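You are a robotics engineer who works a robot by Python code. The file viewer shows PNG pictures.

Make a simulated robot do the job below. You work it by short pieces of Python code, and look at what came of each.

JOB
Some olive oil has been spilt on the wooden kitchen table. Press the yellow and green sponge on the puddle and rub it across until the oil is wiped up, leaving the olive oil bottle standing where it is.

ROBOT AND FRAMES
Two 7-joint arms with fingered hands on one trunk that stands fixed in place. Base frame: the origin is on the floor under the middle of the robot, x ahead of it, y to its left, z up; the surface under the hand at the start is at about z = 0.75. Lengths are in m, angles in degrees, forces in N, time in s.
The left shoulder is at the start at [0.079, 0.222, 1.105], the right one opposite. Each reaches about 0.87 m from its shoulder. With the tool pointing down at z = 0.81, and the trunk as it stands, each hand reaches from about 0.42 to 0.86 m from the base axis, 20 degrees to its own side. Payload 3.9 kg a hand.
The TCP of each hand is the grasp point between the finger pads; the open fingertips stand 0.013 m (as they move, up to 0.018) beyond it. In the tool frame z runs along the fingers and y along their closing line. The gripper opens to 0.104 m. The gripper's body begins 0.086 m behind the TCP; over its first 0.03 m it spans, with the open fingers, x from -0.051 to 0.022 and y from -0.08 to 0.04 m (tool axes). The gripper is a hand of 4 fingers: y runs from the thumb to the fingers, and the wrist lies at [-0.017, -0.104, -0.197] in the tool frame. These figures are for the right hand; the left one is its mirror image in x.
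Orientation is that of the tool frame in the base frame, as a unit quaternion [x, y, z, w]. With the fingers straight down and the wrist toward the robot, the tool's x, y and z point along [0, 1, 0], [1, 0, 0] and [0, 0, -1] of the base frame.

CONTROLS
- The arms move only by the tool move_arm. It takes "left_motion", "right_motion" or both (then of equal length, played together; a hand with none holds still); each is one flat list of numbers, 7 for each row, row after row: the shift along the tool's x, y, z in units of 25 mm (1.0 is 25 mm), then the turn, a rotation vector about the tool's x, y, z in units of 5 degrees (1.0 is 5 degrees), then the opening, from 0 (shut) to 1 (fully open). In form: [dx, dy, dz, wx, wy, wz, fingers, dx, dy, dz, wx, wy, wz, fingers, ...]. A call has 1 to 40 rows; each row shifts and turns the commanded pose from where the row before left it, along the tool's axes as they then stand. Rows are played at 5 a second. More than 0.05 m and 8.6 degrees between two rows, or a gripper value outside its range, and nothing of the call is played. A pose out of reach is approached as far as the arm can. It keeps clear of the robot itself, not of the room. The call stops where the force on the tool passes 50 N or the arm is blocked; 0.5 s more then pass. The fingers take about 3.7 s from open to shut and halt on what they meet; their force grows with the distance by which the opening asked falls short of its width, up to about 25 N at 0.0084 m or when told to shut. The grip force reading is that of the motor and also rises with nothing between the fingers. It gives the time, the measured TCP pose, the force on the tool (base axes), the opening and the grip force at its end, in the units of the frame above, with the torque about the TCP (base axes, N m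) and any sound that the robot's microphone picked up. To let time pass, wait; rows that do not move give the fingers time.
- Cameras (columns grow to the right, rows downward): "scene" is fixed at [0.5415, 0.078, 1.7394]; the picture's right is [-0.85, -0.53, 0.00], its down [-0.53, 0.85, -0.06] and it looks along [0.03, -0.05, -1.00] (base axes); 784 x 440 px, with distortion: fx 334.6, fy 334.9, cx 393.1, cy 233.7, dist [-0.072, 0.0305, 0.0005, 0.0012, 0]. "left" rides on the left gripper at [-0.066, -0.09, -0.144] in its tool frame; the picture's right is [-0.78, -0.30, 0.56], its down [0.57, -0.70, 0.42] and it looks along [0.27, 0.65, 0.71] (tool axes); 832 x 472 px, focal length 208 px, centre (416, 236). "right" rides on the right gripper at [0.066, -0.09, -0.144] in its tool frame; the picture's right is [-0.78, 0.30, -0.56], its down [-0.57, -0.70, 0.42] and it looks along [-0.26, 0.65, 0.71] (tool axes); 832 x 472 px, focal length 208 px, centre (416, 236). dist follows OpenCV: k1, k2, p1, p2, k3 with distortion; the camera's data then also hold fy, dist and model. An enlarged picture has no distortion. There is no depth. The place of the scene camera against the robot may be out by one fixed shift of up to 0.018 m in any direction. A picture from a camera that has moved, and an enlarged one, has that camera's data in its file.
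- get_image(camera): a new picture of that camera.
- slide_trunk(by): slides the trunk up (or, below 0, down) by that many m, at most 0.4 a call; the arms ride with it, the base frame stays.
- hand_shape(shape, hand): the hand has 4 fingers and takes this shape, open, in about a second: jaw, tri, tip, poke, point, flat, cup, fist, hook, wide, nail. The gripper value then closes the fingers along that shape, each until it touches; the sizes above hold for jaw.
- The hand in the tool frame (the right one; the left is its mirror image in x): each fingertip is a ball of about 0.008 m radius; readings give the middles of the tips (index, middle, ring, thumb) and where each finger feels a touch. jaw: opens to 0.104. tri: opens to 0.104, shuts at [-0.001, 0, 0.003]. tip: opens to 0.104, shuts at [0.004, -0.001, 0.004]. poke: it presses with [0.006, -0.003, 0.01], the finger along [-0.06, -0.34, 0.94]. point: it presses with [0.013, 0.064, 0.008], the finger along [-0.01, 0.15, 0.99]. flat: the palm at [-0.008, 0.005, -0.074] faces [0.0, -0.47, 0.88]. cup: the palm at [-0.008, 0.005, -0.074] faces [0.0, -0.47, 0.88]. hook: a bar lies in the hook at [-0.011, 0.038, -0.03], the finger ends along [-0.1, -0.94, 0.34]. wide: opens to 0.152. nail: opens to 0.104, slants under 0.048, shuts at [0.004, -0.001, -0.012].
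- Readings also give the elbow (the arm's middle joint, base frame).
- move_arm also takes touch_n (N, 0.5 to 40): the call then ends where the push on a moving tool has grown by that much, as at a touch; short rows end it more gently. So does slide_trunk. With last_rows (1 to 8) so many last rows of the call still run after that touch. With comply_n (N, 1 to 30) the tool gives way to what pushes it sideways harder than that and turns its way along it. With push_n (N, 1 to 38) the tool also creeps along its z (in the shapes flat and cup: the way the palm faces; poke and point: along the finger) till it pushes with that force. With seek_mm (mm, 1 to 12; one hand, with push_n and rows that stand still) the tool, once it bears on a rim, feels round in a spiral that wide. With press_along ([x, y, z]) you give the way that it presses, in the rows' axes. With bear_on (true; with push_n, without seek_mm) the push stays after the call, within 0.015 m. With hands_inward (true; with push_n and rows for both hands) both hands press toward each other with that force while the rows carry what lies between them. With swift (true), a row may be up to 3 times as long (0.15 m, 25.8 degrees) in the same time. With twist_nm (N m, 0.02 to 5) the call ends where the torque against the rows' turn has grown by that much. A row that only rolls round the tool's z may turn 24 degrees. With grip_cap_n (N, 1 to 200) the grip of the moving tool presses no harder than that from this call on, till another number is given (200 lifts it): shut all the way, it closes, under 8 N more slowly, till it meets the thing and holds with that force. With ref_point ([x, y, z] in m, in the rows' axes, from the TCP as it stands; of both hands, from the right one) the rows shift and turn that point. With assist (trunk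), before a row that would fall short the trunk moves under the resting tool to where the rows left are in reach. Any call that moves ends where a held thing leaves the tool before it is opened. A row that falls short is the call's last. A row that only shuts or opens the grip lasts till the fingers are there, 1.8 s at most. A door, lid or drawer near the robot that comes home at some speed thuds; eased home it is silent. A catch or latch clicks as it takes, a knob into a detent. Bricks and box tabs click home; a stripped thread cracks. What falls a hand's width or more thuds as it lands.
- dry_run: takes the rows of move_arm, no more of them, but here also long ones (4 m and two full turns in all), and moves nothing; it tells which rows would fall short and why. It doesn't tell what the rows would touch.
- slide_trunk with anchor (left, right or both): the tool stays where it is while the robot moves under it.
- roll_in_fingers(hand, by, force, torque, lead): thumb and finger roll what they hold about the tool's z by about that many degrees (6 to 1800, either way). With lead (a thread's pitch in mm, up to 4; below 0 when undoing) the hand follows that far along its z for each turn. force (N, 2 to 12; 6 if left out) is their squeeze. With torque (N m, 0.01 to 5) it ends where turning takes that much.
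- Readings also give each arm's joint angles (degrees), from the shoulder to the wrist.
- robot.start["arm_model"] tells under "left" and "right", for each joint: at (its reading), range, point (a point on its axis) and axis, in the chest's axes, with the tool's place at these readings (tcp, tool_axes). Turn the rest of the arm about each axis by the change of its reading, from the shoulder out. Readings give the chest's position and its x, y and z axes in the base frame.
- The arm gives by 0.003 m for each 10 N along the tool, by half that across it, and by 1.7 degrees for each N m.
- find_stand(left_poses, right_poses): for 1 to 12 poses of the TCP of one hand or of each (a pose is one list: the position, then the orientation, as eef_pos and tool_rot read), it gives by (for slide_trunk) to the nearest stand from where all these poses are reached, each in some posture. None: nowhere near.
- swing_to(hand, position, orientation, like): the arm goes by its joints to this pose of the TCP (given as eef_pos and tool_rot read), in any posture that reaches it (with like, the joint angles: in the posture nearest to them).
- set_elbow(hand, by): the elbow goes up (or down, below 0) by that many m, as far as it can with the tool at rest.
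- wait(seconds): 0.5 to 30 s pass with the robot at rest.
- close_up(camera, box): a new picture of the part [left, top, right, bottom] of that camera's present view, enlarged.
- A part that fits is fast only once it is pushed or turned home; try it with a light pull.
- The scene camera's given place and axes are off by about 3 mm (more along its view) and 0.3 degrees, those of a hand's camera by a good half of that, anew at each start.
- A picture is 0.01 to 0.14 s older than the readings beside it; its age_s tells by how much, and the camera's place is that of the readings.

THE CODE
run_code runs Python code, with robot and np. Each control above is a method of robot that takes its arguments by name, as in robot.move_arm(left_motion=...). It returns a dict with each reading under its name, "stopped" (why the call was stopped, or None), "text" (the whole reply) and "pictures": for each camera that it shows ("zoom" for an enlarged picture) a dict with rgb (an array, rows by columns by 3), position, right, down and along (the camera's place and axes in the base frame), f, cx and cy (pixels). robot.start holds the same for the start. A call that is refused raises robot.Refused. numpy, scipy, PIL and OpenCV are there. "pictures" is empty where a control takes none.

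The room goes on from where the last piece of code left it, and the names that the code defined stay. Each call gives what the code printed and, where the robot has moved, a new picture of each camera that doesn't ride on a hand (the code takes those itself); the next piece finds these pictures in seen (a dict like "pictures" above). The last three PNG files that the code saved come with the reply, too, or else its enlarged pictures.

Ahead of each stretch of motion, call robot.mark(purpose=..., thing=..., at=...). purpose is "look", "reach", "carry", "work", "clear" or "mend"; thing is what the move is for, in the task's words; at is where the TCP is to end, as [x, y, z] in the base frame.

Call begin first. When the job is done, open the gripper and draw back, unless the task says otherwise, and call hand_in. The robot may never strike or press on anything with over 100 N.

Request:
begin()

```text
The code runs in /workdir/runs/start0.
t: 0.0
left_eef_pos: [0.4997, 0.3231, 1.0382]
left_tool_rot: [0.708, 0.707, 0.0, 0.0]
left_wrist_force: [-0.5, 0.1, 0.1]
left_moment: [0.0, -0.01, -0.01]
left_opening: 0.1037
left_grip_force: 0.1
left_shape: jaw
left_fingertips: [[-0.0116, 0.0592, 0.0028], [0.0108, 0.0605, 0.0038], [0.0347, 0.0604, -0.0002], [-0.0007, -0.0599, 0.002]]
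left_joint angles: [26.2, 45.1, 11.1, 130.9, 48.7, -115.0, 29.0]
left_elbow: [0.2175, 0.42, 0.9403]
right_eef_pos: [0.5766, -0.1872, 0.9632]
right_tool_rot: [0.707, 0.707, 0.0, -0.001]
right_wrist_force: [0.4, 0.3, 1.3]
right_moment: [0.02, -0.02, 0.03]
right_opening: 0.1036
right_grip_force: 0.1
right_shape: jaw
right_fingertips: [[0.0121, 0.0589, 0.0026], [-0.0111, 0.0597, 0.0039], [-0.0349, 0.0592, 0.0], [0.0003, -0.0602, 0.0004]]
right_joint angles: [33.5, 19.2, -10.7, 118.3, 15.5, -109.9, 27.1]
right_elbow: [0.2665, -0.2944, 0.8898]
trunk travel left (down, up): [-0.556, 0.384]
chest position: [-0.0005, 0.0007, 1.103]
chest axes: [[1.0, 0.0, -0.0002], [0.0, 1.0, -0.0001], [0.0002, 0.0001, 1.0]]
at 0 s; pictures: scene
```

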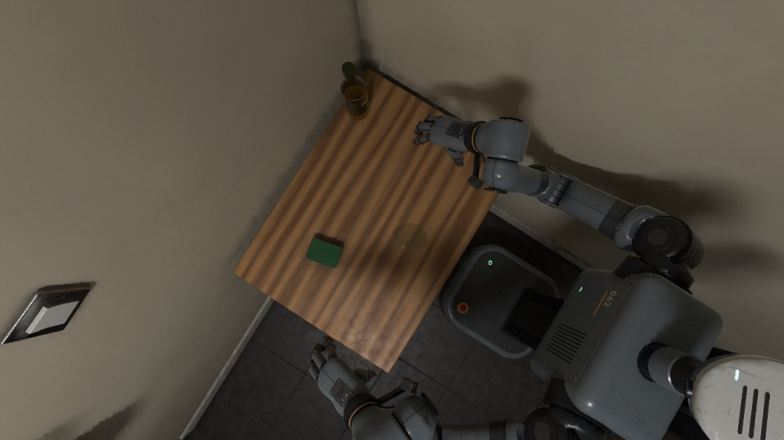

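```python
print(robot.start.keys())
p=robot.start['pictures']['scene']
print({k:v for k,v in p.items() if k!='rgb'})
print(robot.start['arm_model'])
z1=robot.close_up(camera='scene',box=[220,40,520,390])
z2=robot.close_up(camera='scene',box=[290,215,360,285])
z3=robot.close_up(camera='scene',box=[370,200,450,280])
for z in (z1,z2,z3):
    print(z['text']); print({k:(v if k!='rgb' else v.shape) for k,v in z['pictures']['zoom'].items()})
```

```text
dict_keys(['stopped', 'text', 't', 'left_eef_pos', 'left_tool_rot', 'left_wrist_force', 'left_moment', 'left_opening', 'left_grip_force', 'left_shape', 'left_fingertips', 'left_joint angles', 'left_elbow', 'right_eef_pos', 'right_tool_rot', 'right_wrist_force', 'right_moment', 'right_opening', 'right_grip_force', 'right_shape', 'right_fingertips', 'right_joint angles', 'right_elbow', 'trunk travel left (down, up)', 'chest position', 'chest axes', 'pictures', 'arm_model'])
{'position': array([0.5415, 0.078 , 1.7394]), 'right': array([-0.8475, -0.5308,  0.    ]), 'down': array([-0.5296,  0.8457, -0.0647]), 'along': array([ 0.0343, -0.0548, -0.9979]), 'f': 334.6, 'cx': 393.1, 'cy': 233.7, 'fy': 334.9, 'dist': array([-0.072 ,  0.0305,  0.0005,  0.0012,  0.    ]), 'model': 'radial', 'age_s': 0.067}
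{'left': {'at': [26.23, 45.13, 11.14, 130.95, 48.68, -115.03, 28.95], 'range': [[-66.0, 170.0], [-23.0, 147.0], [-147.0, 147.0], [2.0, 144.0], [-164.0, 164.0], [-115.0, 115.0], [-172.0, 172.0]], 'point': [[0.0698, 0.1535, 0.0001], [0.0789, 0.2224, 0.0021], [0.1128, 0.2815, -0.0515], [0.2169, 0.4198, -0.1606], [0.2833, 0.3875, -0.075], [0.3948, 0.3397, 0.1318], [0.428, 0.3397, 0.0879]], 'axis': [[0.0, -0.9553, -0.2956], [0.8969, -0.1307, 0.4224], [-0.3906, -0.6819, 0.6185], [0.3766, -0.7314, -0.5686], [-0.3785, 0.4387, -0.815], [-0.3865, -0.875, -0.2915], [-0.602, -0.0002, 0.7985]], 'slides': [False, False, False, False, False, False, False], 'tcp': [0.4993, 0.323, -0.0647], 'tool_axes': [[-0.0001, 1.0, 0.0002], [1.0, 0.0001, 0.0002], [0.0002, 0.0002, -1.0]]}, 'right': {'at': [33.53, 19.2, -10.69, 118.27, 15.46, -109.93, 27.09], 'range': [[-66.0, 170.0], [-23.0, 147.0], [-147.0, 147.0], [2.0, 144.0], [-164.0, 164.0], [-115.0, 115.0], [-172.0, 172.0]], 'point': [[0.0698, -0.1536, 0.0001], [0.0812, -0.2221, 0.0033], [0.1291, -0.2464, -0.0648], [0.2654, -0.293, -0.2101], [0.3419, -0.2489, -0.1396], [0.4717, -0.2044, 0.0571], [0.5048, -0.2044, 0.0132]], 'axis': [[0.0, -0.9554, 0.2955], [-0.8335, -0.1632, -0.5279], [0.5522, -0.2797, -0.7854], [0.1355, -0.8994, 0.4156], [0.4629, 0.4283, 0.776], [0.3641, -0.8901, 0.2741], [0.6019, 0.0003, -0.7986]], 'slides': [False, False, False, False, False, False, False], 'tcp': [0.5761, -0.1875, -0.1394], 'tool_axes': [[-0.0005, 1.0, 0.0], [1.0, 0.0005, 0.0001], [0.0001, 0.0, -1.0]]}}
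1.23 times; it has an f, cx and cy of its own
{'position': array([0.5415, 0.078 , 1.7394]), 'right': array([-0.8475, -0.5308,  0.    ]), 'down': array([-0.5296,  0.8457, -0.0647]), 'along': array([ 0.0343, -0.0548, -0.9979]), 'f': 410.2, 'cx': 422.2, 'cy': 246.1, 'age_s': 0.067, 'rgb': (443, 784, 3)}
6.28 times; it has an f, cx and cy of its own
{'position': array([0.5415, 0.078 , 1.7394]), 'right': array([-0.8475, -0.5308,  0.    ]), 'down': array([-0.5296,  0.8457, -0.0647]), 'along': array([ 0.0343, -0.0548, -0.9979]), 'f': 2102.7, 'cx': 823.0, 'cy': 118.3, 'age_s': 0.067, 'rgb': (443, 784, 3)}
5.53 times; it has an f, cx and cy of its own
{'position': array([0.5415, 0.078 , 1.7394]), 'right': array([-0.8475, -0.5308,  0.    ]), 'down': array([-0.5296,  0.8457, -0.0647]), 'along': array([ 0.0343, -0.0548, -0.9979]), 'f': 1851.0, 'cx': 298.0, 'cy': 186.7, 'age_s': 0.067, 'rgb': (443, 784, 3)}
at 0 s; pictures: 002_zoom.png, 003_zoom.png, 004_zoom.png
```

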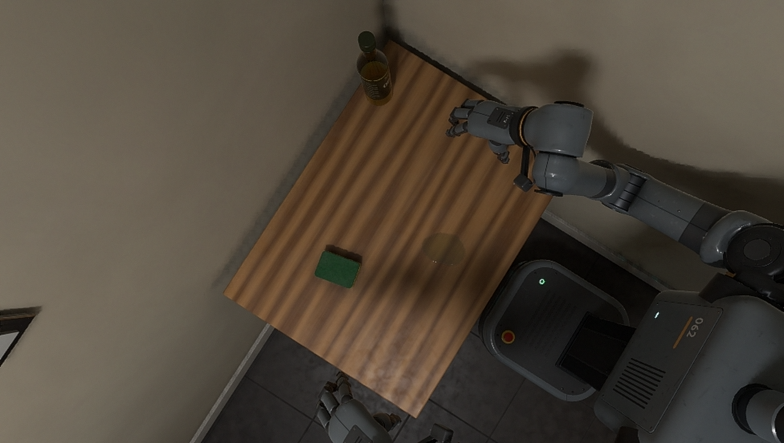

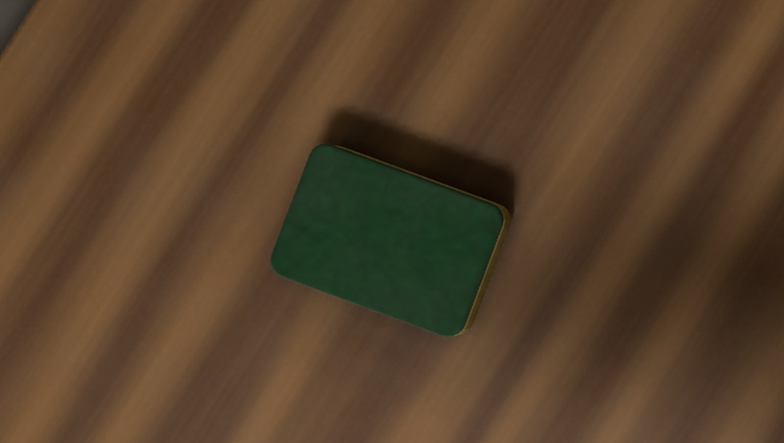

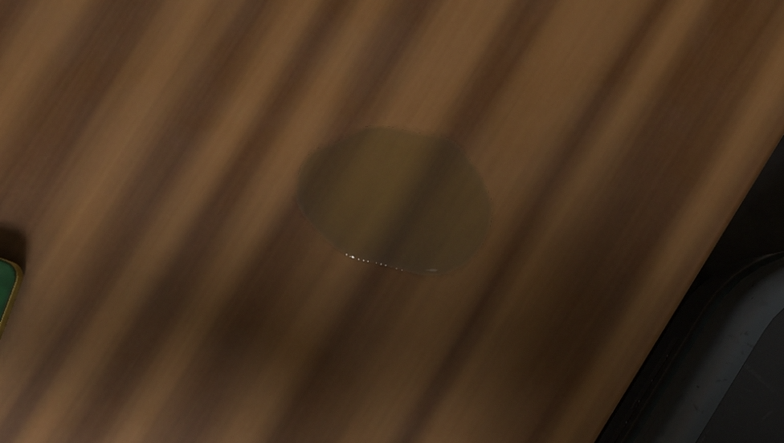

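```python
from PIL import Image
import cv2
from scipy.spatial.transform import Rotation as R
def ray(p,u,v):
    if 'dist' in p:
        K=np.array([[p['f'],0,p['cx']],[0,p['fy'],p['cy']],[0,0,1]])
        x,y=cv2.undistortPoints(np.array([[[u,v]]],float),K,np.array(p['dist']))[0,0]
    else: x,y=(u-p['cx'])/p['f'],(v-p['cy'])/p['f']
    return p['right']*x+p['down']*y+p['along']
def onz(p,u,v,z):
    d=ray(p,u,v); return p['position']+d*(z-p['position'][2])/d[2]
def proj(p,X):
    d=np.array(X)-p['position']; x,y=d@p['right']/(d@p['along']),d@p['down']/(d@p['along'])
    if 'dist' in p:
        k1,k2,p1,p2,k3=p['dist']; r=x*x+y*y; s=1+k1*r+k2*r*r
        x,y=x*s+2*p1*x*y+p2*(r+2*x*x),y*s+p1*(r+2*y*y)+2*p2*x*y
    return np.array([p['cx']+p['f']*x,p['cy']+p.get('fy',p['f'])*y])
np.set_printoptions(precision=4,suppress=True)
P1,P2,P3=[z['pictures']['zoom'] for z in (z1,z2,z3)]
for uv in [(318,140),(507,208),(461,342),(267,270)]: print('sponge',onz(P2,*uv,0.78))
for uv in [(297,192),(330,143),(380,127),(450,140),(492,210),(470,260),(430,272),(350,255)]: print('puddle',onz(P3,*uv,0.75))
for uv in [(224,293),(416,417),(390,39),(550,200),(378,95)]: print('table',onz(P1,*uv,0.75))
L=robot.get_image(camera='left')['pictures']['left']; Rr=robot.get_image(camera='right')['pictures']['right']
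Image.fromarray(L['rgb']).save('l.png');Image.fromarray(Rr['rgb']).save('r.png')
for p in (L,Rr): print({k:v for k,v in p.items() if k!='rgb'})
```

```text
sponge [0.7648 0.1562 0.78  ]
sponge [0.6748 0.1365 0.78  ]
sponge [0.6598 0.1988 0.78  ]
sponge [0.7522 0.2183 0.78  ]
puddle [0.5745 0.0264 0.75  ]
puddle [ 0.5734 -0.0054  0.75  ]
puddle [ 0.5552 -0.0269  0.75  ]
puddle [ 0.5197 -0.0409  0.75  ]
puddle [ 0.4809 -0.0209  0.75  ]
puddle [0.4768 0.0081 0.75  ]
puddle [0.4915 0.0249 0.75  ]
puddle [0.5325 0.0399 0.75  ]
table [0.9187 0.3716 0.75  ]
table [0.374 0.373 0.75 ]
table [ 0.9189 -0.3731  0.75  ]
table [ 0.3715 -0.2368  0.75  ]
table [ 0.8673 -0.236   0.75  ]
{'position': array([0.4101, 0.2567, 1.1829]), 'right': array([-0.297 , -0.7758, -0.5566]), 'down': array([-0.7018,  0.5726, -0.4236]), 'along': array([ 0.6475,  0.2648, -0.7146]), 'f': 208.4, 'cx': 416.0, 'cy': 236.0, 'age_s': 0.042}
{'position': array([ 0.4861, -0.122 ,  1.1067]), 'right': array([ 0.2955, -0.7756,  0.5578]), 'down': array([-0.7012, -0.5726, -0.4247]), 'along': array([ 0.6489, -0.2656, -0.713 ]), 'f': 208.4, 'cx': 416.0, 'cy': 236.0, 'age_s': 0.041}
at 0 s; pictures: l.png, r.png
```

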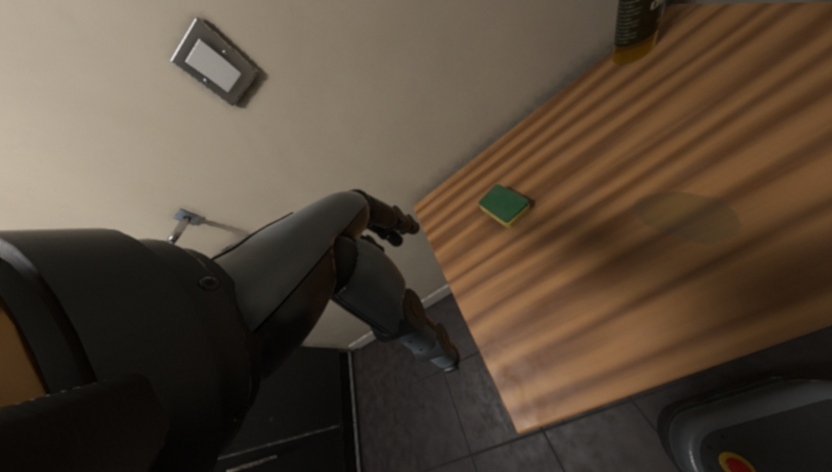

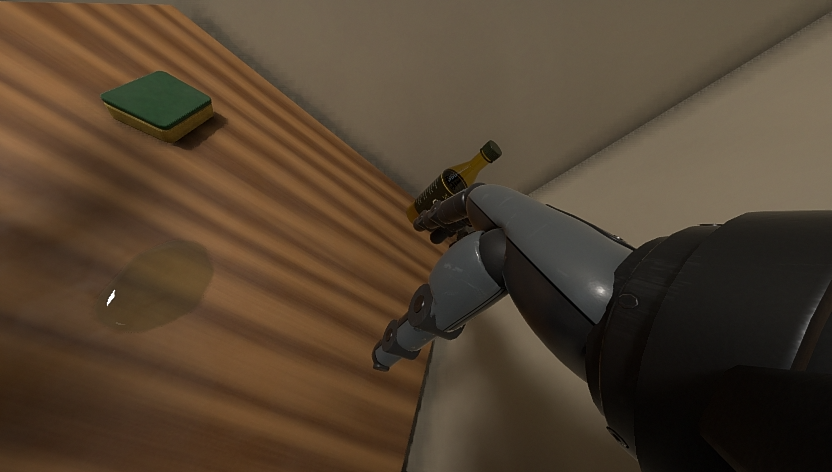

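```python
ZL=robot.close_up(camera='left',box=[465,175,545,235])['pictures']['zoom']
ZR=robot.close_up(camera='right',box=[90,60,240,160])['pictures']['zoom']
ZR2=robot.close_up(camera='right',box=[70,220,240,350])['pictures']['zoom']
for p in (ZL,ZR,ZR2): print({k:v for k,v in p.items() if k!='rgb'})
```

```text
{'position': array([0.4101, 0.2567, 1.1829]), 'right': array([-0.297 , -0.7758, -0.5566]), 'down': array([-0.7018,  0.5726, -0.4236]), 'along': array([ 0.6475,  0.2648, -0.7146]), 'f': 1639.3, 'cx': -284.1, 'cy': 479.9, 'age_s': 0.042}
{'position': array([ 0.4861, -0.122 ,  1.1067]), 'right': array([ 0.2955, -0.7756,  0.5578]), 'down': array([-0.7012, -0.5726, -0.4247]), 'along': array([ 0.6489, -0.2656, -0.713 ]), 'f': 983.6, 'cx': 1600.7, 'cy': 830.7, 'age_s': 0.041}
{'position': array([ 0.4861, -0.122 ,  1.1067]), 'right': array([ 0.2955, -0.7756,  0.5578]), 'down': array([-0.7012, -0.5726, -0.4247]), 'along': array([ 0.6489, -0.2656, -0.713 ]), 'f': 756.6, 'cx': 1363.6, 'cy': 58.1, 'age_s': 0.041}
at 0 s; pictures: 007_zoom.png, 008_zoom.png, 009_zoom.png
```

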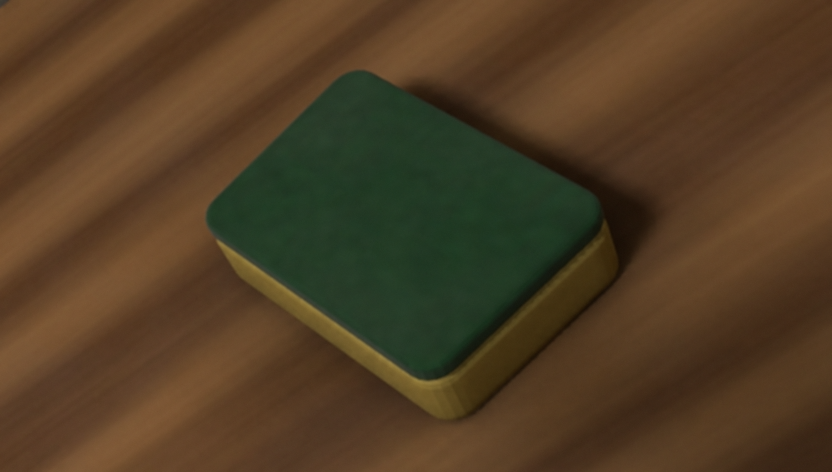

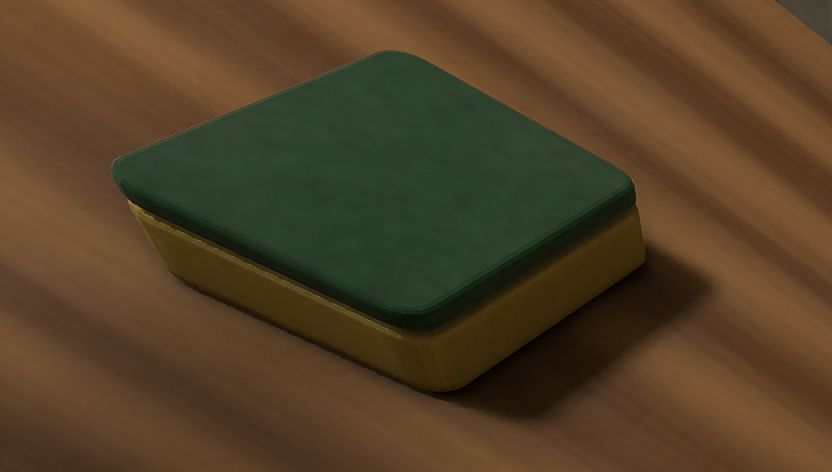

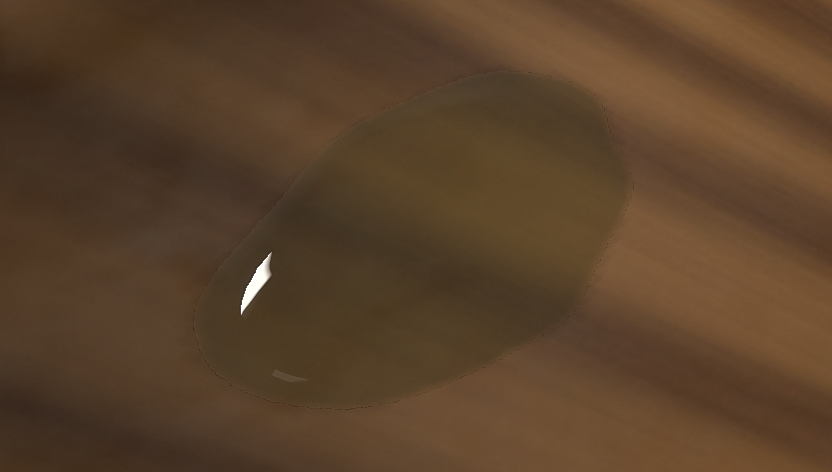

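```python
def tri(obs):
    A=np.zeros((3,3));b=np.zeros(3)
    for p,u,v in obs:
        d=ray(p,u,v);d/=np.linalg.norm(d);M=np.eye(3)-np.outer(d,d);A+=M;b+=M@p['position']
    X=np.linalg.solve(A,b)
    return X,[proj(p,X)-[u,v] for p,u,v in obs]
C={'A':((355,70),(634,183),(321,144)),'B':((600,205),(415,312),(503,210)),'C':((432,368),(114,165),(458,336)),'D':((208,215),(393,51),(272,268))}
for k,(a,b,c) in C.items():
    X,e=tri([(ZL,*a),(ZR,*b)]);print(k,X,e,onz(P2,*c,X[2]))
print('bottomB',tri([(ZL,617,270),(ZR,440,391)]))
print('bottomC',tri([(ZL,452,420),(ZR,172,275)]))
pud=[(194,320),(215,270),(280,200),(360,122),(440,87),(510,70),(580,85),(612,125),(632,185),(610,250),(575,310),(500,357),(420,393),(340,409),(260,398),(210,365)]
for z in (0.75,):
    PU=np.array([onz(ZR2,*uv,z) for uv in pud]);print(PU,PU.mean(0))
print([ (proj(L,X)) for X in PU[::2]])
```

```text
A [0.7574 0.1682 0.7797] [array([-3.1494, -4.02  ]), array([-2.6258,  3.4788])] [0.7627 0.157  0.7797]
B [0.6702 0.1501 0.7803] [array([-4.7367, -5.1538]), array([-4.2452,  4.6208])] [0.6758 0.1382 0.7803]
C [0.6568 0.2078 0.7821] [array([-5.7236, -6.5855]), array([-6.4591,  6.1935])] [0.6621 0.197  0.7821]
D [0.7428 0.2268 0.7816] [array([-1.9963, -2.5681]), array([-1.8287,  2.3662])] [0.7504 0.2161 0.7816]
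bottomB (array([0.6698, 0.1512, 0.7493]), [array([-4.6774, -4.9598]), array([-4.0747,  4.3537])])
bottomC (array([0.6578, 0.2088, 0.7481]), [array([-0.9738, -1.1005]), array([-0.9369,  0.8431])])
[[ 0.4756  0.0303  0.75  ]
 [ 0.4869  0.0377  0.75  ]
 [ 0.5072  0.0434  0.75  ]
 [ 0.5335  0.0493  0.75  ]
 [ 0.5522  0.0448  0.75  ]
 [ 0.5666  0.0368  0.75  ]
 [ 0.5729  0.0193  0.75  ]
 [ 0.5663  0.0022  0.75  ]
 [ 0.5523 -0.0173  0.75  ]
 [ 0.5319 -0.0283  0.75  ]
 [ 0.5128 -0.0345  0.75  ]
 [ 0.4942 -0.0295  0.75  ]
 [ 0.4794 -0.0219  0.75  ]
 [ 0.4698 -0.011   0.75  ]
 [ 0.4659  0.0044  0.75  ]
 [ 0.4684  0.0187  0.75  ]] [0.5148 0.009  0.75  ]
[array([699.6433, 241.5257]), array([665.2453, 231.4259]), array([635.2022, 213.2378]), array([639.0964, 196.4224]), array([676.6777, 189.5331]), array([720.4207, 197.3236]), array([740.3369, 217.6025]), array([730.171 , 235.7895])]
at 0 s; pictures: none, as the robot has not moved
```

```python
def Rot(yaw):
    return R.from_euler('z',yaw,degrees=True)*R.from_matrix(np.array([[0,1,0],[1,0,0],[0,0,-1]]).T)
def rows(p0,r0,poses):
    out=[];p=np.array(p0,float);r=r0
    for q,s,g in poses:
        d=r.inv().apply(np.array(q)-p)/0.025; w=np.degrees((r.inv()*s).as_rotvec())/5
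        out+=[*map(float,d),*map(float,w),float(g)];p=np.array(q,float);r=s
    return out
def show(o,h='left'):
    print('t',o['t'],'stopped',o['stopped'])
    for k,v in o.items():
        if k.startswith(h) or k not in ('text','pictures','t','stopped') and not k.startswith(('right','left')): print(' ',k,v)
def cur(o): return np.array(o['left_eef_pos']),R.from_quat(o['left_tool_rot'])
def bez(P,t):
    P=[np.array(x,float) for x in P]
    while len(P)>1: P=[a*(1-t)+b*t for a,b in zip(P[:-1],P[1:])]
    return P[0]
sm=lambda t:t*t*(3-2*t)
SC=np.array([0.7068,0.1882]);ang=12.4;yawg=ang-90
ex=np.array([np.cos(np.radians(ang)),np.sin(np.radians(ang))])
G=np.array([*(SC-0.005*ex),0.775])
p0,r0=cur(robot.start)
pre=G+[0,0,0.06]
N=16
app=[(bez([p0,p0+[0.1,-0.05,-0.02],pre+[0,0,0.09],pre],sm(i/N)),Rot(yawg*sm(i/N)),1-0.1*sm(i/N)) for i in range(1,N+1)]
print(robot.dry_run(left_motion=rows(p0,r0,app+[(G,Rot(yawg),0.9)]))['text'])
for yw in (yawg,-45,0):
    ps=app+[(G,Rot(yawg),0.9),(pre,Rot(yawg),0.9)]+[([x,y,0.775],Rot(yw),0.9) for x,y in [(0.58,0.09),(0.58,-0.07),(0.45,-0.07),(0.45,0.09)]]
    print(yw,robot.dry_run(left_motion=rows(p0,r0,ps))['text'])
```

```text
every row is in reach
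left fingertips at the last pose, as now bent (base frame): [[0.703, 0.127, 0.772], [0.726, 0.131, 0.771], [0.749, 0.136, 0.775], [0.689, 0.246, 0.774]]
-77.6 every row is in reach
left fingertips at the last pose, as now bent (base frame): [[0.451, 0.03, 0.772], [0.474, 0.034, 0.771], [0.497, 0.039, 0.775], [0.437, 0.149, 0.774]]
-45 every row is in reach
left fingertips at the last pose, as now bent (base frame): [[0.484, 0.04, 0.772], [0.5, 0.055, 0.771], [0.517, 0.072, 0.775], [0.408, 0.132, 0.774]]
0 every row is in reach
left fingertips at the last pose, as now bent (base frame): [[0.509, 0.078, 0.772], [0.51, 0.101, 0.771], [0.51, 0.125, 0.775], [0.39, 0.09, 0.774]]
at 0 s; pictures: scene
```

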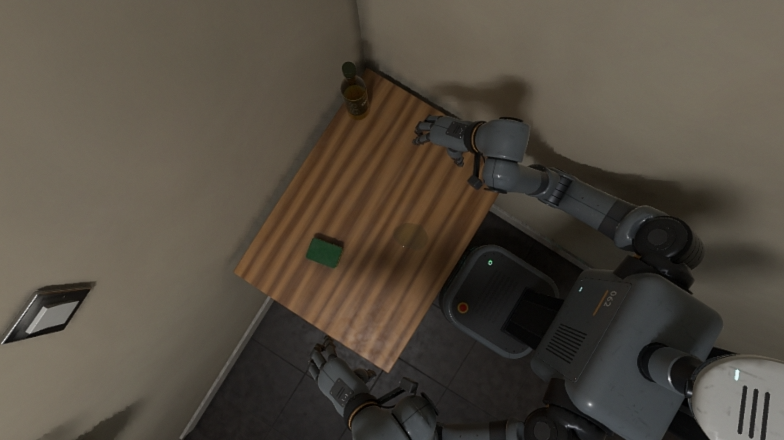

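```python
m=np.array(rows(p0,r0,app)).reshape(-1,7)
print(np.linalg.norm(m[:,:3],axis=1).max()*.025,np.linalg.norm(m[:,3:6],axis=1).max()*5)
robot.mark(purpose='reach',thing='yellow and green sponge',at=G.tolist())
o=robot.move_arm(left_motion=m.ravel().tolist());show(o)
print(o['pictures'].keys())
L=o['pictures'].get('left') or robot.get_image(camera='left')['pictures']['left']
ey=np.array([-ex[1],ex[0]])
im=cv2.resize(L['rgb'],None,fx=2,fy=2)
for z in (0.781,0.749):
    pts=np.array([proj(L,[*(SC+a*0.047*ex+b*0.032*ey),z])*2 for a,b in [(1,1),(1,-1),(-1,-1),(-1,1)]]).astype(np.int32)
    cv2.polylines(im,[pts],True,(255,0,0),1)
Image.fromarray(im).save('l.png')
```

```text
0.0339956704114444 7.237109374999999
t 3.6 stopped None
  left_eef_pos [0.7015, 0.1898, 0.833]
  left_tool_rot [0.994, 0.11, -0.002, 0.0]
  left_wrist_force [-0.1, 0.6, 0.8]
  left_moment [0.0, -0.02, -0.02]
  left_opening 0.092
  left_grip_force 0.0
  left_shape jaw
  left_fingertips [[-0.0127, 0.0541, 0.0053], [0.0105, 0.0553, 0.004], [0.0343, 0.0546, 0.0], [-0.0005, -0.0554, 0.0018]]
  left_joint angles [58.5, 30.9, -23.9, 53.2, 78.5, -84.6, -60.5]
  left_elbow [0.3443, 0.3111, 1.0079]
  left joints allow a turn about the tool's z of [10.0, -180.0]
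  trunk travel left (down, up) [-0.556, 0.384]
  chest position [0.0012, 0.0006, 1.1018]
  chest axes [[1.0, 0.0, -0.0002], [0.0, 1.0, -0.0001], [0.0002, 0.0001, 1.0]]
dict_keys([])
at 4 s; pictures: scene, l.png
```

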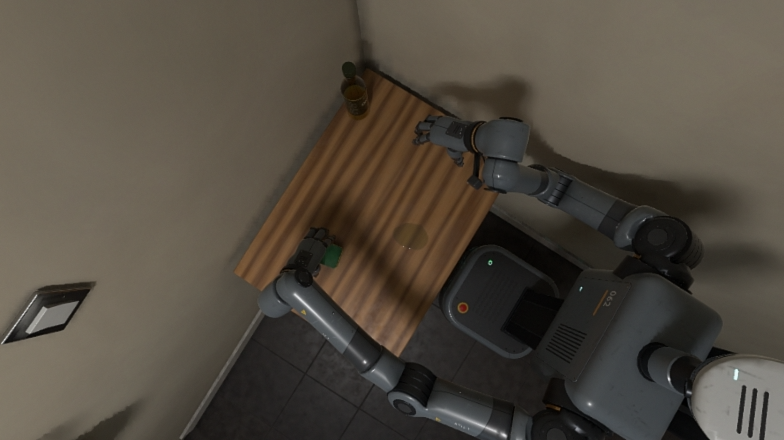

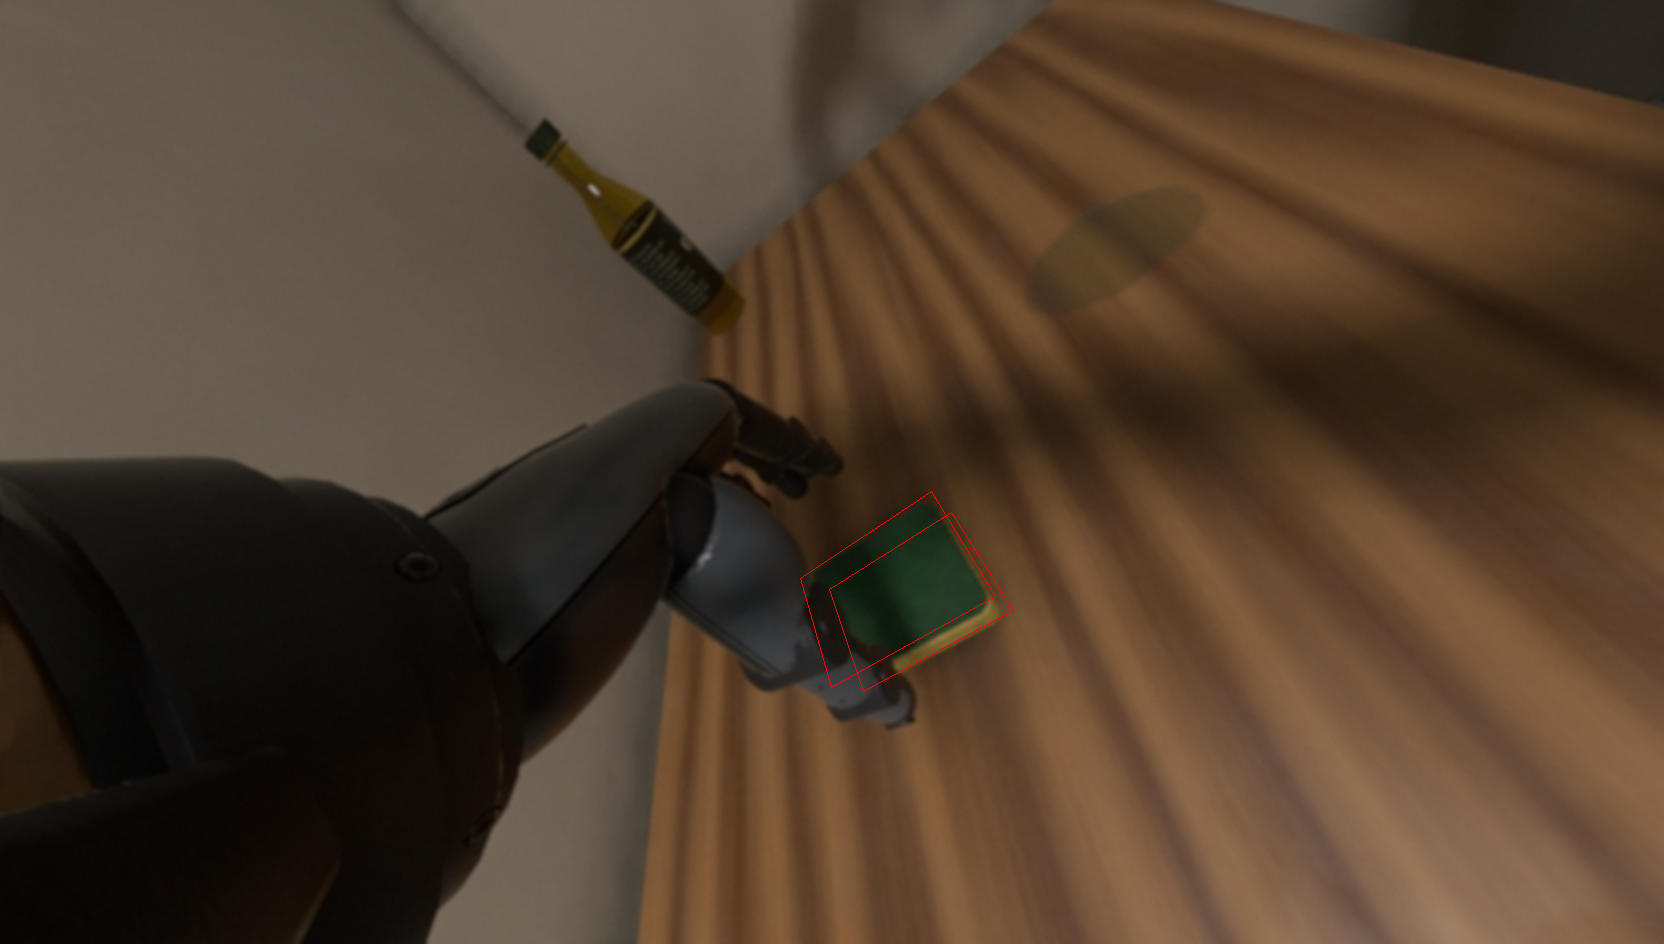

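```python
p,r=cur(o)
print(L['position'], p+r.apply([-0.066,-0.09,-0.144]))
G[2]=0.7725
N=6
ps=[(p+(G-p)*sm(i/N),Rot(yawg),0.9-0.08*i/N) for i in range(1,N+1)]
o=robot.move_arm(left_motion=rows(p,r,ps));show(o)
p,r=cur(o)
if o['stopped'] is None and np.linalg.norm(p-G)<0.005:
    o=robot.move_arm(left_motion=[0,0,0,0,0,0,0.4]*3,grip_cap_n=16);show(o)
robot.close_up(camera='left',box=[330,160,560,400])
robot.close_up(camera='right',box=[60,20,270,170])
```

```text
[0.6179 0.2628 0.9777] [0.618  0.2633 0.9773]
t 5.3 stopped None
  left_eef_pos [0.7031, 0.1849, 0.7735]
  left_tool_rot [0.994, 0.106, 0.002, -0.002]
  left_wrist_force [0.0, 0.0, -0.9]
  left_moment [0.01, 0.01, 0.01]
  left_opening 0.0849
  left_grip_force 0.0
  left_shape jaw
  left_fingertips [[-0.0109, 0.05, 0.0049], [0.0118, 0.051, 0.0038], [0.0336, 0.0514, 0.0001], [0.0, -0.05, 0.0034]]
  left_joint angles [58.0, 26.9, -25.4, 44.8, 77.3, -79.4, -67.5]
  left_elbow [0.345, 0.2922, 0.9969]
  left joints allow a turn about the tool's z of [0.0, -170.0]
  trunk travel left (down, up) [-0.556, 0.384]
  chest position [0.0012, 0.0005, 1.1018]
  chest axes [[1.0, 0.0, -0.0002], [0.0, 1.0, 0.0], [0.0002, 0.0, 1.0]]
t 7.2 stopped None
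  left_eef_pos [0.7032, 0.1847, 0.774]
  left_tool_rot [0.994, 0.106, 0.003, -0.002]
  left_wrist_force [-0.7, -0.4, 1.1]
  left_mean force [0.03, -0.14, 0.32]
  left_moment [-0.05, -0.03, -0.03]
  left_opening 0.0334
  left_grip_force 2.6
  left_shape jaw
  left_fingertips [[-0.009, 0.0235, 0.0043], [0.0107, 0.0233, 0.0034], [0.0311, 0.0201, 0.0004], [0.0, -0.0297, 0.0031]]
  left_joint angles [57.9, 26.9, -25.4, 44.9, 77.3, -79.4, -67.4]
  left_elbow [0.345, 0.2922, 0.9969]
  left joints allow a turn about the tool's z of [0.0, -170.0]
  trunk travel left (down, up) [-0.556, 0.384]
  chest position [0.0011, 0.0004, 1.1018]
  chest axes [[1.0, -0.0001, -0.0001], [0.0001, 1.0, 0.0001], [0.0001, -0.0001, 1.0]]
at 7 s; pictures: scene, 020_zoom.png, 021_zoom.png
```

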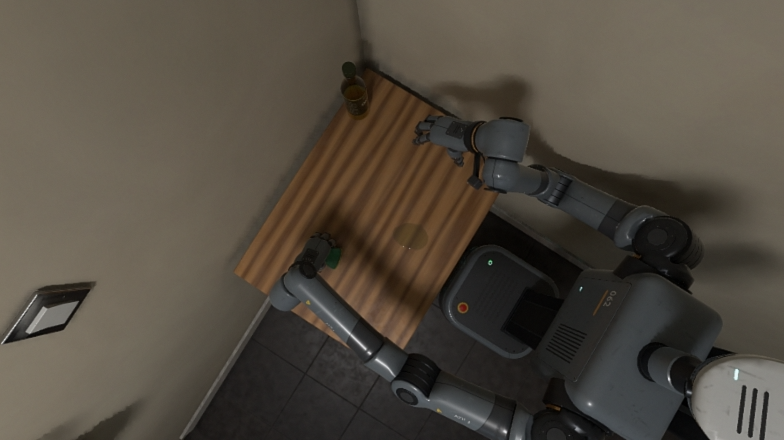

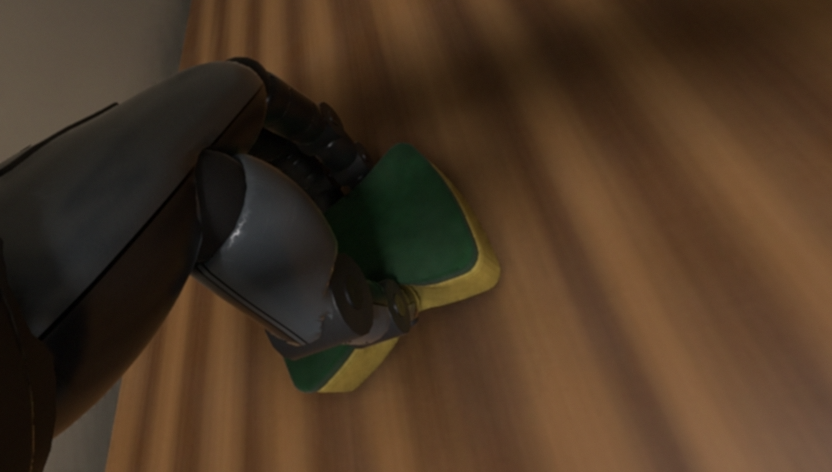

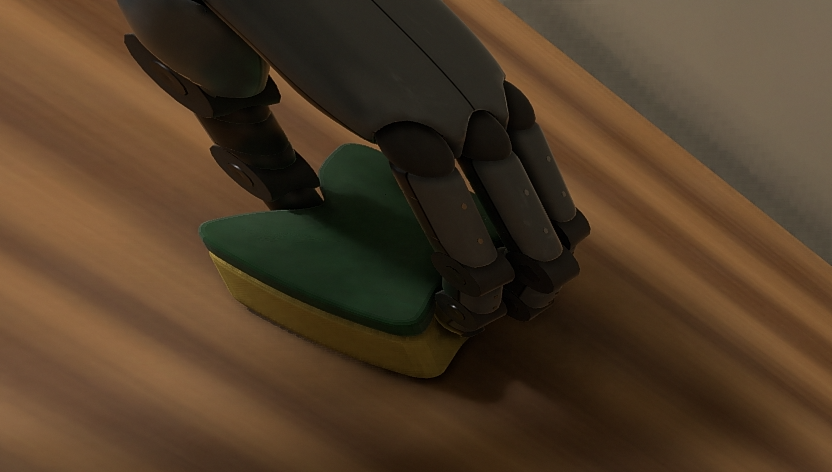

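```python
print(o['text'])
robot.close_up(camera='scene',box=[285,215,365,285])
robot.close_up(camera='left',box=[390,220,520,370])
```

```text
t: 7.2
left_eef_pos: [0.7032, 0.1847, 0.774]
left_tool_rot: [0.994, 0.106, 0.003, -0.002]
left_wrist_force: [-0.7, -0.4, 1.1]
left_mean force: [0.03, -0.14, 0.32]
left_moment: [-0.05, -0.03, -0.03]
left_opening: 0.0334
left_grip_force: 2.6
left_shape: jaw
left_fingertips: [[-0.009, 0.0235, 0.0043], [0.0107, 0.0233, 0.0034], [0.0311, 0.0201, 0.0004], [0.0, -0.0297, 0.0031]]
left_joint angles: [57.9, 26.9, -25.4, 44.9, 77.3, -79.4, -67.4]
left_elbow: [0.345, 0.2922, 0.9969]
right_eef_pos: [0.5767, -0.1874, 0.963]
right_tool_rot: [0.707, 0.707, 0.0, -0.001]
right_wrist_force: [-0.1, 0.1, -0.2]
right_mean force: [-0.04, -0.01, 0.02]
right_moment: [0.0, 0.02, 0.0]
right_opening: 0.1036
right_grip_force: 0.0
right_shape: jaw
right_fingertips: [[0.0121, 0.0589, 0.0026], [-0.0111, 0.0597, 0.0039], [-0.0349, 0.0592, 0.0], [0.0003, -0.0602, 0.0004]]
right_joint angles: [33.7, 19.2, -10.7, 118.2, 15.5, -110.0, 27.1]
right_elbow: [0.2633, -0.2918, 0.8933]
left joints allow a turn about the tool's z of: [0.0, -170.0]
trunk travel left (down, up): [-0.556, 0.384]
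chest position: [0.0011, 0.0004, 1.1018]
chest axes: [[1.0, -0.0001, -0.0001], [0.0001, 1.0, 0.0001], [0.0001, -0.0001, 1.0]]
at 7 s; pictures: 023_zoom.png, 024_zoom.png
```

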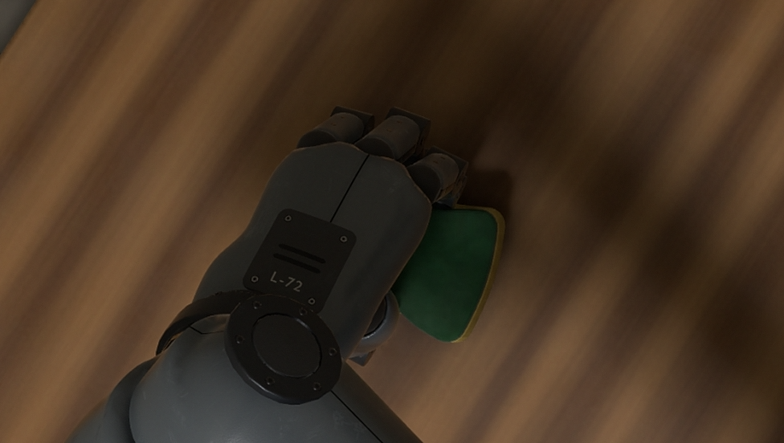

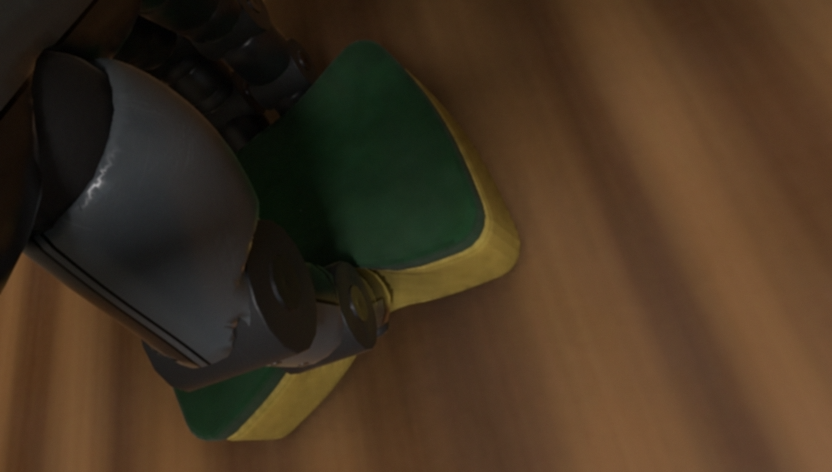

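```python
Gp,Gr=cur(o)
p,r=cur(o)
yw=-70
wx=np.array([np.cos(np.radians(yw+90)),np.sin(np.radians(yw+90)),0]); wy=np.array([-wx[1],wx[0],0])
print('puddle extents',(PU@wx).min(),(PU@wx).max(),(PU@wy).min(),(PU@wy).max())
PC=wx*((PU@wx).min()+(PU@wx).max())/2+wy*((PU@wy).min()+(PU@wy).max())/2
W0=PC-0.004*wx-0.003*wy   # TCP xy with the sponge centred on the puddle
print(PC,W0)
T=W0+[0,0,0.792]
N=14
ps=[(bez([p,p+[0,0,0.08],T+[0,0,0.06],T],sm(i/N)),Rot(yawg+(yw-yawg)*sm(i/N)),0.4) for i in range(1,N+1)]
robot.mark(purpose='carry',thing='yellow and green sponge',at=(W0+[0,0,0.77]).tolist())
o=robot.move_arm(left_motion=rows(p,r,ps));show(o)
robot.close_up(camera='left',box=[330,160,560,400])
robot.close_up(camera='right',box=[0,160,280,380])
```

```text
puddle extents 0.4377115302173863 0.5450158460899288 -0.20847607702404425 -0.1311386813989075
[0.5198 0.0085 0.    ] [0.5171 0.0043 0.    ]
t 10.7 stopped None
  left_eef_pos [0.5192, 0.0034, 0.7933]
  left_tool_rot [0.984, 0.176, -0.002, 0.002]
  left_wrist_force [-0.1, 0.0, 0.9]
  left_moment [0.01, 0.02, 0.02]
  left_opening 0.0366
  left_grip_force 0.1
  left_shape jaw
  left_fingertips [[-0.0092, 0.0234, 0.0053], [0.0105, 0.0222, 0.0044], [0.0309, 0.0179, 0.0007], [-0.0005, -0.0347, 0.0025]]
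  left_joint angles [29.8, 28.5, -36.5, 111.0, 53.5, -76.0, -13.9]
  left_elbow [0.2455, 0.3278, 0.889]
  left joints allow a turn about the tool's z of [180.0, -110.0]
  trunk travel left (down, up) [-0.556, 0.384]
  chest position [0.0002, 0.0014, 1.1042]
  chest axes [[1.0, 0.0, -0.0001], [0.0, 1.0, 0.0], [0.0001, 0.0, 1.0]]
at 11 s; pictures: scene, 026_zoom.png, 027_zoom.png
```

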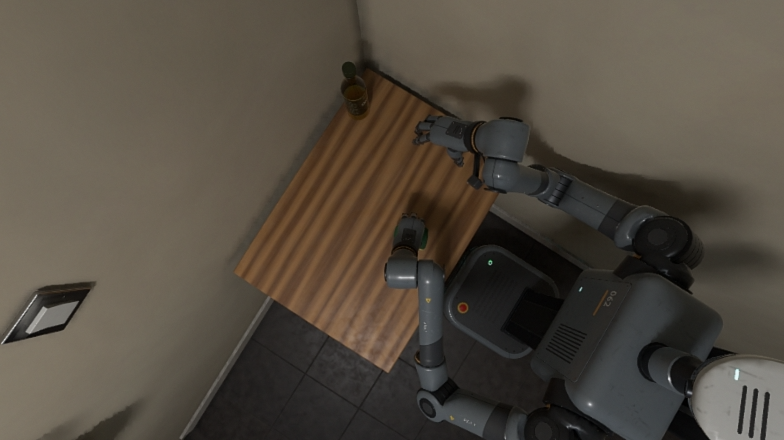

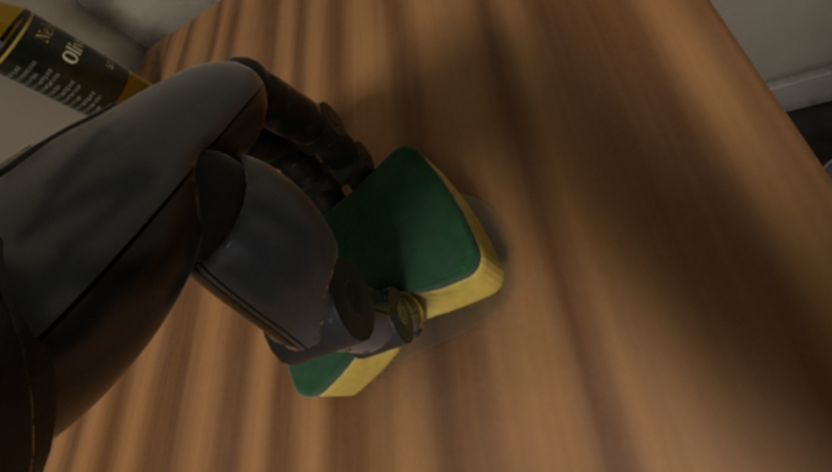

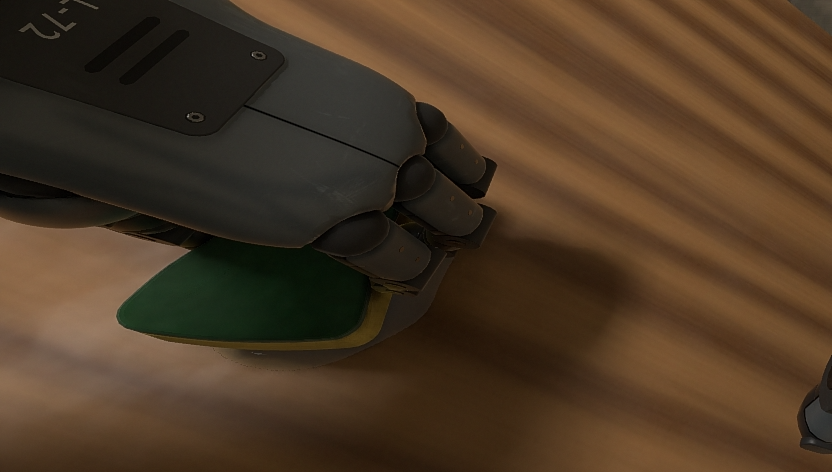

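```python
p,r=cur(o)
T=np.array([p[0],p[1],0.769])
robot.mark(purpose='work',thing='sponge on the olive oil puddle',at=T.tolist())
N=6
g=0.3
ps=[(p+(T-p)*sm(i/N),r,g) for i in range(1,N+1)]+[(T,r,g)]*3
o=robot.move_arm(left_motion=rows(p,r,ps),touch_n=8);show(o)
robot.close_up(camera='left',box=[330,160,560,400])
robot.close_up(camera='right',box=[0,160,280,380])
```

```text
t 12.8 stopped None
  left_eef_pos [0.5176, 0.0051, 0.7714]
  left_tool_rot [0.984, 0.176, 0.0, 0.003]
  left_wrist_force [0.1, -2.1, 4.7]
  left_mean force [-0.21, -1.15, 3.92]
  left_moment [0.08, -0.02, -0.01]
  left_opening 0.0292
  left_grip_force 0.2
  left_shape jaw
  left_fingertips [[-0.0081, 0.0213, 0.0047], [0.0113, 0.0202, 0.0039], [0.0312, 0.0157, 0.002], [-0.0003, -0.0329, 0.0042]]
  left_joint angles [28.2, 28.3, -37.8, 109.4, 52.2, -73.3, -15.5]
  left_elbow [0.2354, 0.3318, 0.8854]
  left joints allow a turn about the tool's z of [170.0, -110.0]
  trunk travel left (down, up) [-0.556, 0.384]
  chest position [-0.0001, 0.0012, 1.1042]
  chest axes [[1.0, -0.0001, 0.0003], [0.0001, 1.0, 0.0002], [-0.0003, -0.0002, 1.0]]
at 13 s; pictures: scene, 030_zoom.png, 031_zoom.png
```

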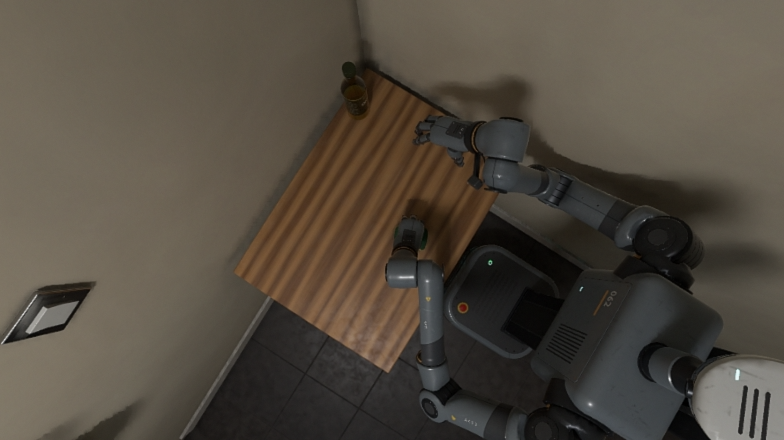

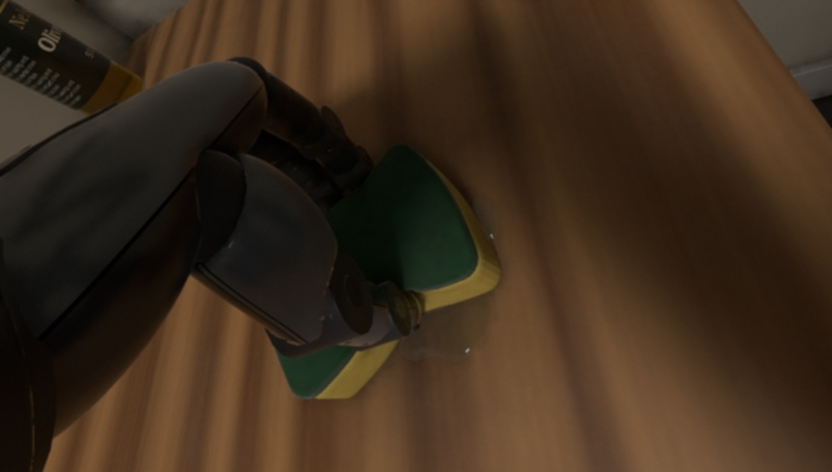

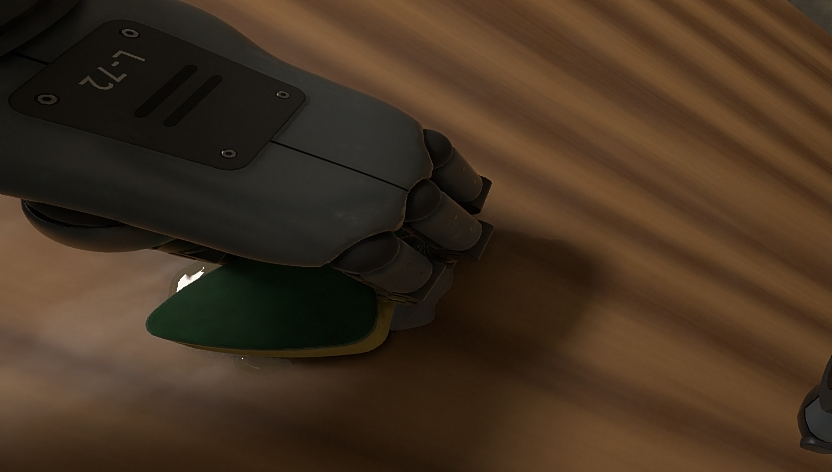

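```python
p,r=cur(o)
B=p.copy()
def rub(p,r,uv,push=4):
    ps=[(np.array([*(B+u*wx+v*wy)[:2],p[2]]),r,g) for u,v in uv]
    m=np.array(rows(p,r,ps)).reshape(-1,7)
    return robot.move_arm(left_motion=m.ravel().tolist(),push_n=push)
Tn=16
uv=[(0.04*np.sin(2*np.pi*i/Tn),0.028*sm(min(1,i/16))) for i in range(1,29)]
robot.mark(purpose='work',thing='rub the sponge across the olive oil puddle',at=(B+uv[-1][0]*wx+uv[-1][1]*wy).tolist())
o=rub(p,r,uv);show(o)
robot.close_up(camera='left',box=[330,160,560,400])
robot.close_up(camera='right',box=[0,160,280,380])
robot.close_up(camera='scene',box=[370,200,450,280])
```

```text
t 18.8 stopped None
  left_eef_pos [0.4728, 0.0172, 0.7694]
  left_tool_rot [0.984, 0.176, 0.001, 0.003]
  left_wrist_force [2.6, 1.3, 4.4]
  left_moment [0.02, -0.07, -0.07]
  left_opening 0.03
  left_grip_force 0.3
  left_shape jaw
  left_fingertips [[-0.0081, 0.0213, 0.0047], [0.0113, 0.0202, 0.0039], [0.0306, 0.0144, 0.0011], [-0.0007, -0.033, 0.0021]]
  left_joint angles [21.5, 32.9, -38.3, 119.9, 49.9, -73.6, -12.3]
  left_elbow [0.2022, 0.3557, 0.8793]
  left joints allow a turn about the tool's z of [190.0, -110.0]
  trunk travel left (down, up) [-0.556, 0.384]
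  chest position [0.0001, 0.0015, 1.1042]
  chest axes [[1.0, 0.0, 0.0], [0.0, 1.0, -0.0001], [0.0, 0.0001, 1.0]]
at 19 s; pictures: scene, 034_zoom.png, 035_zoom.png, 036_zoom.png
```

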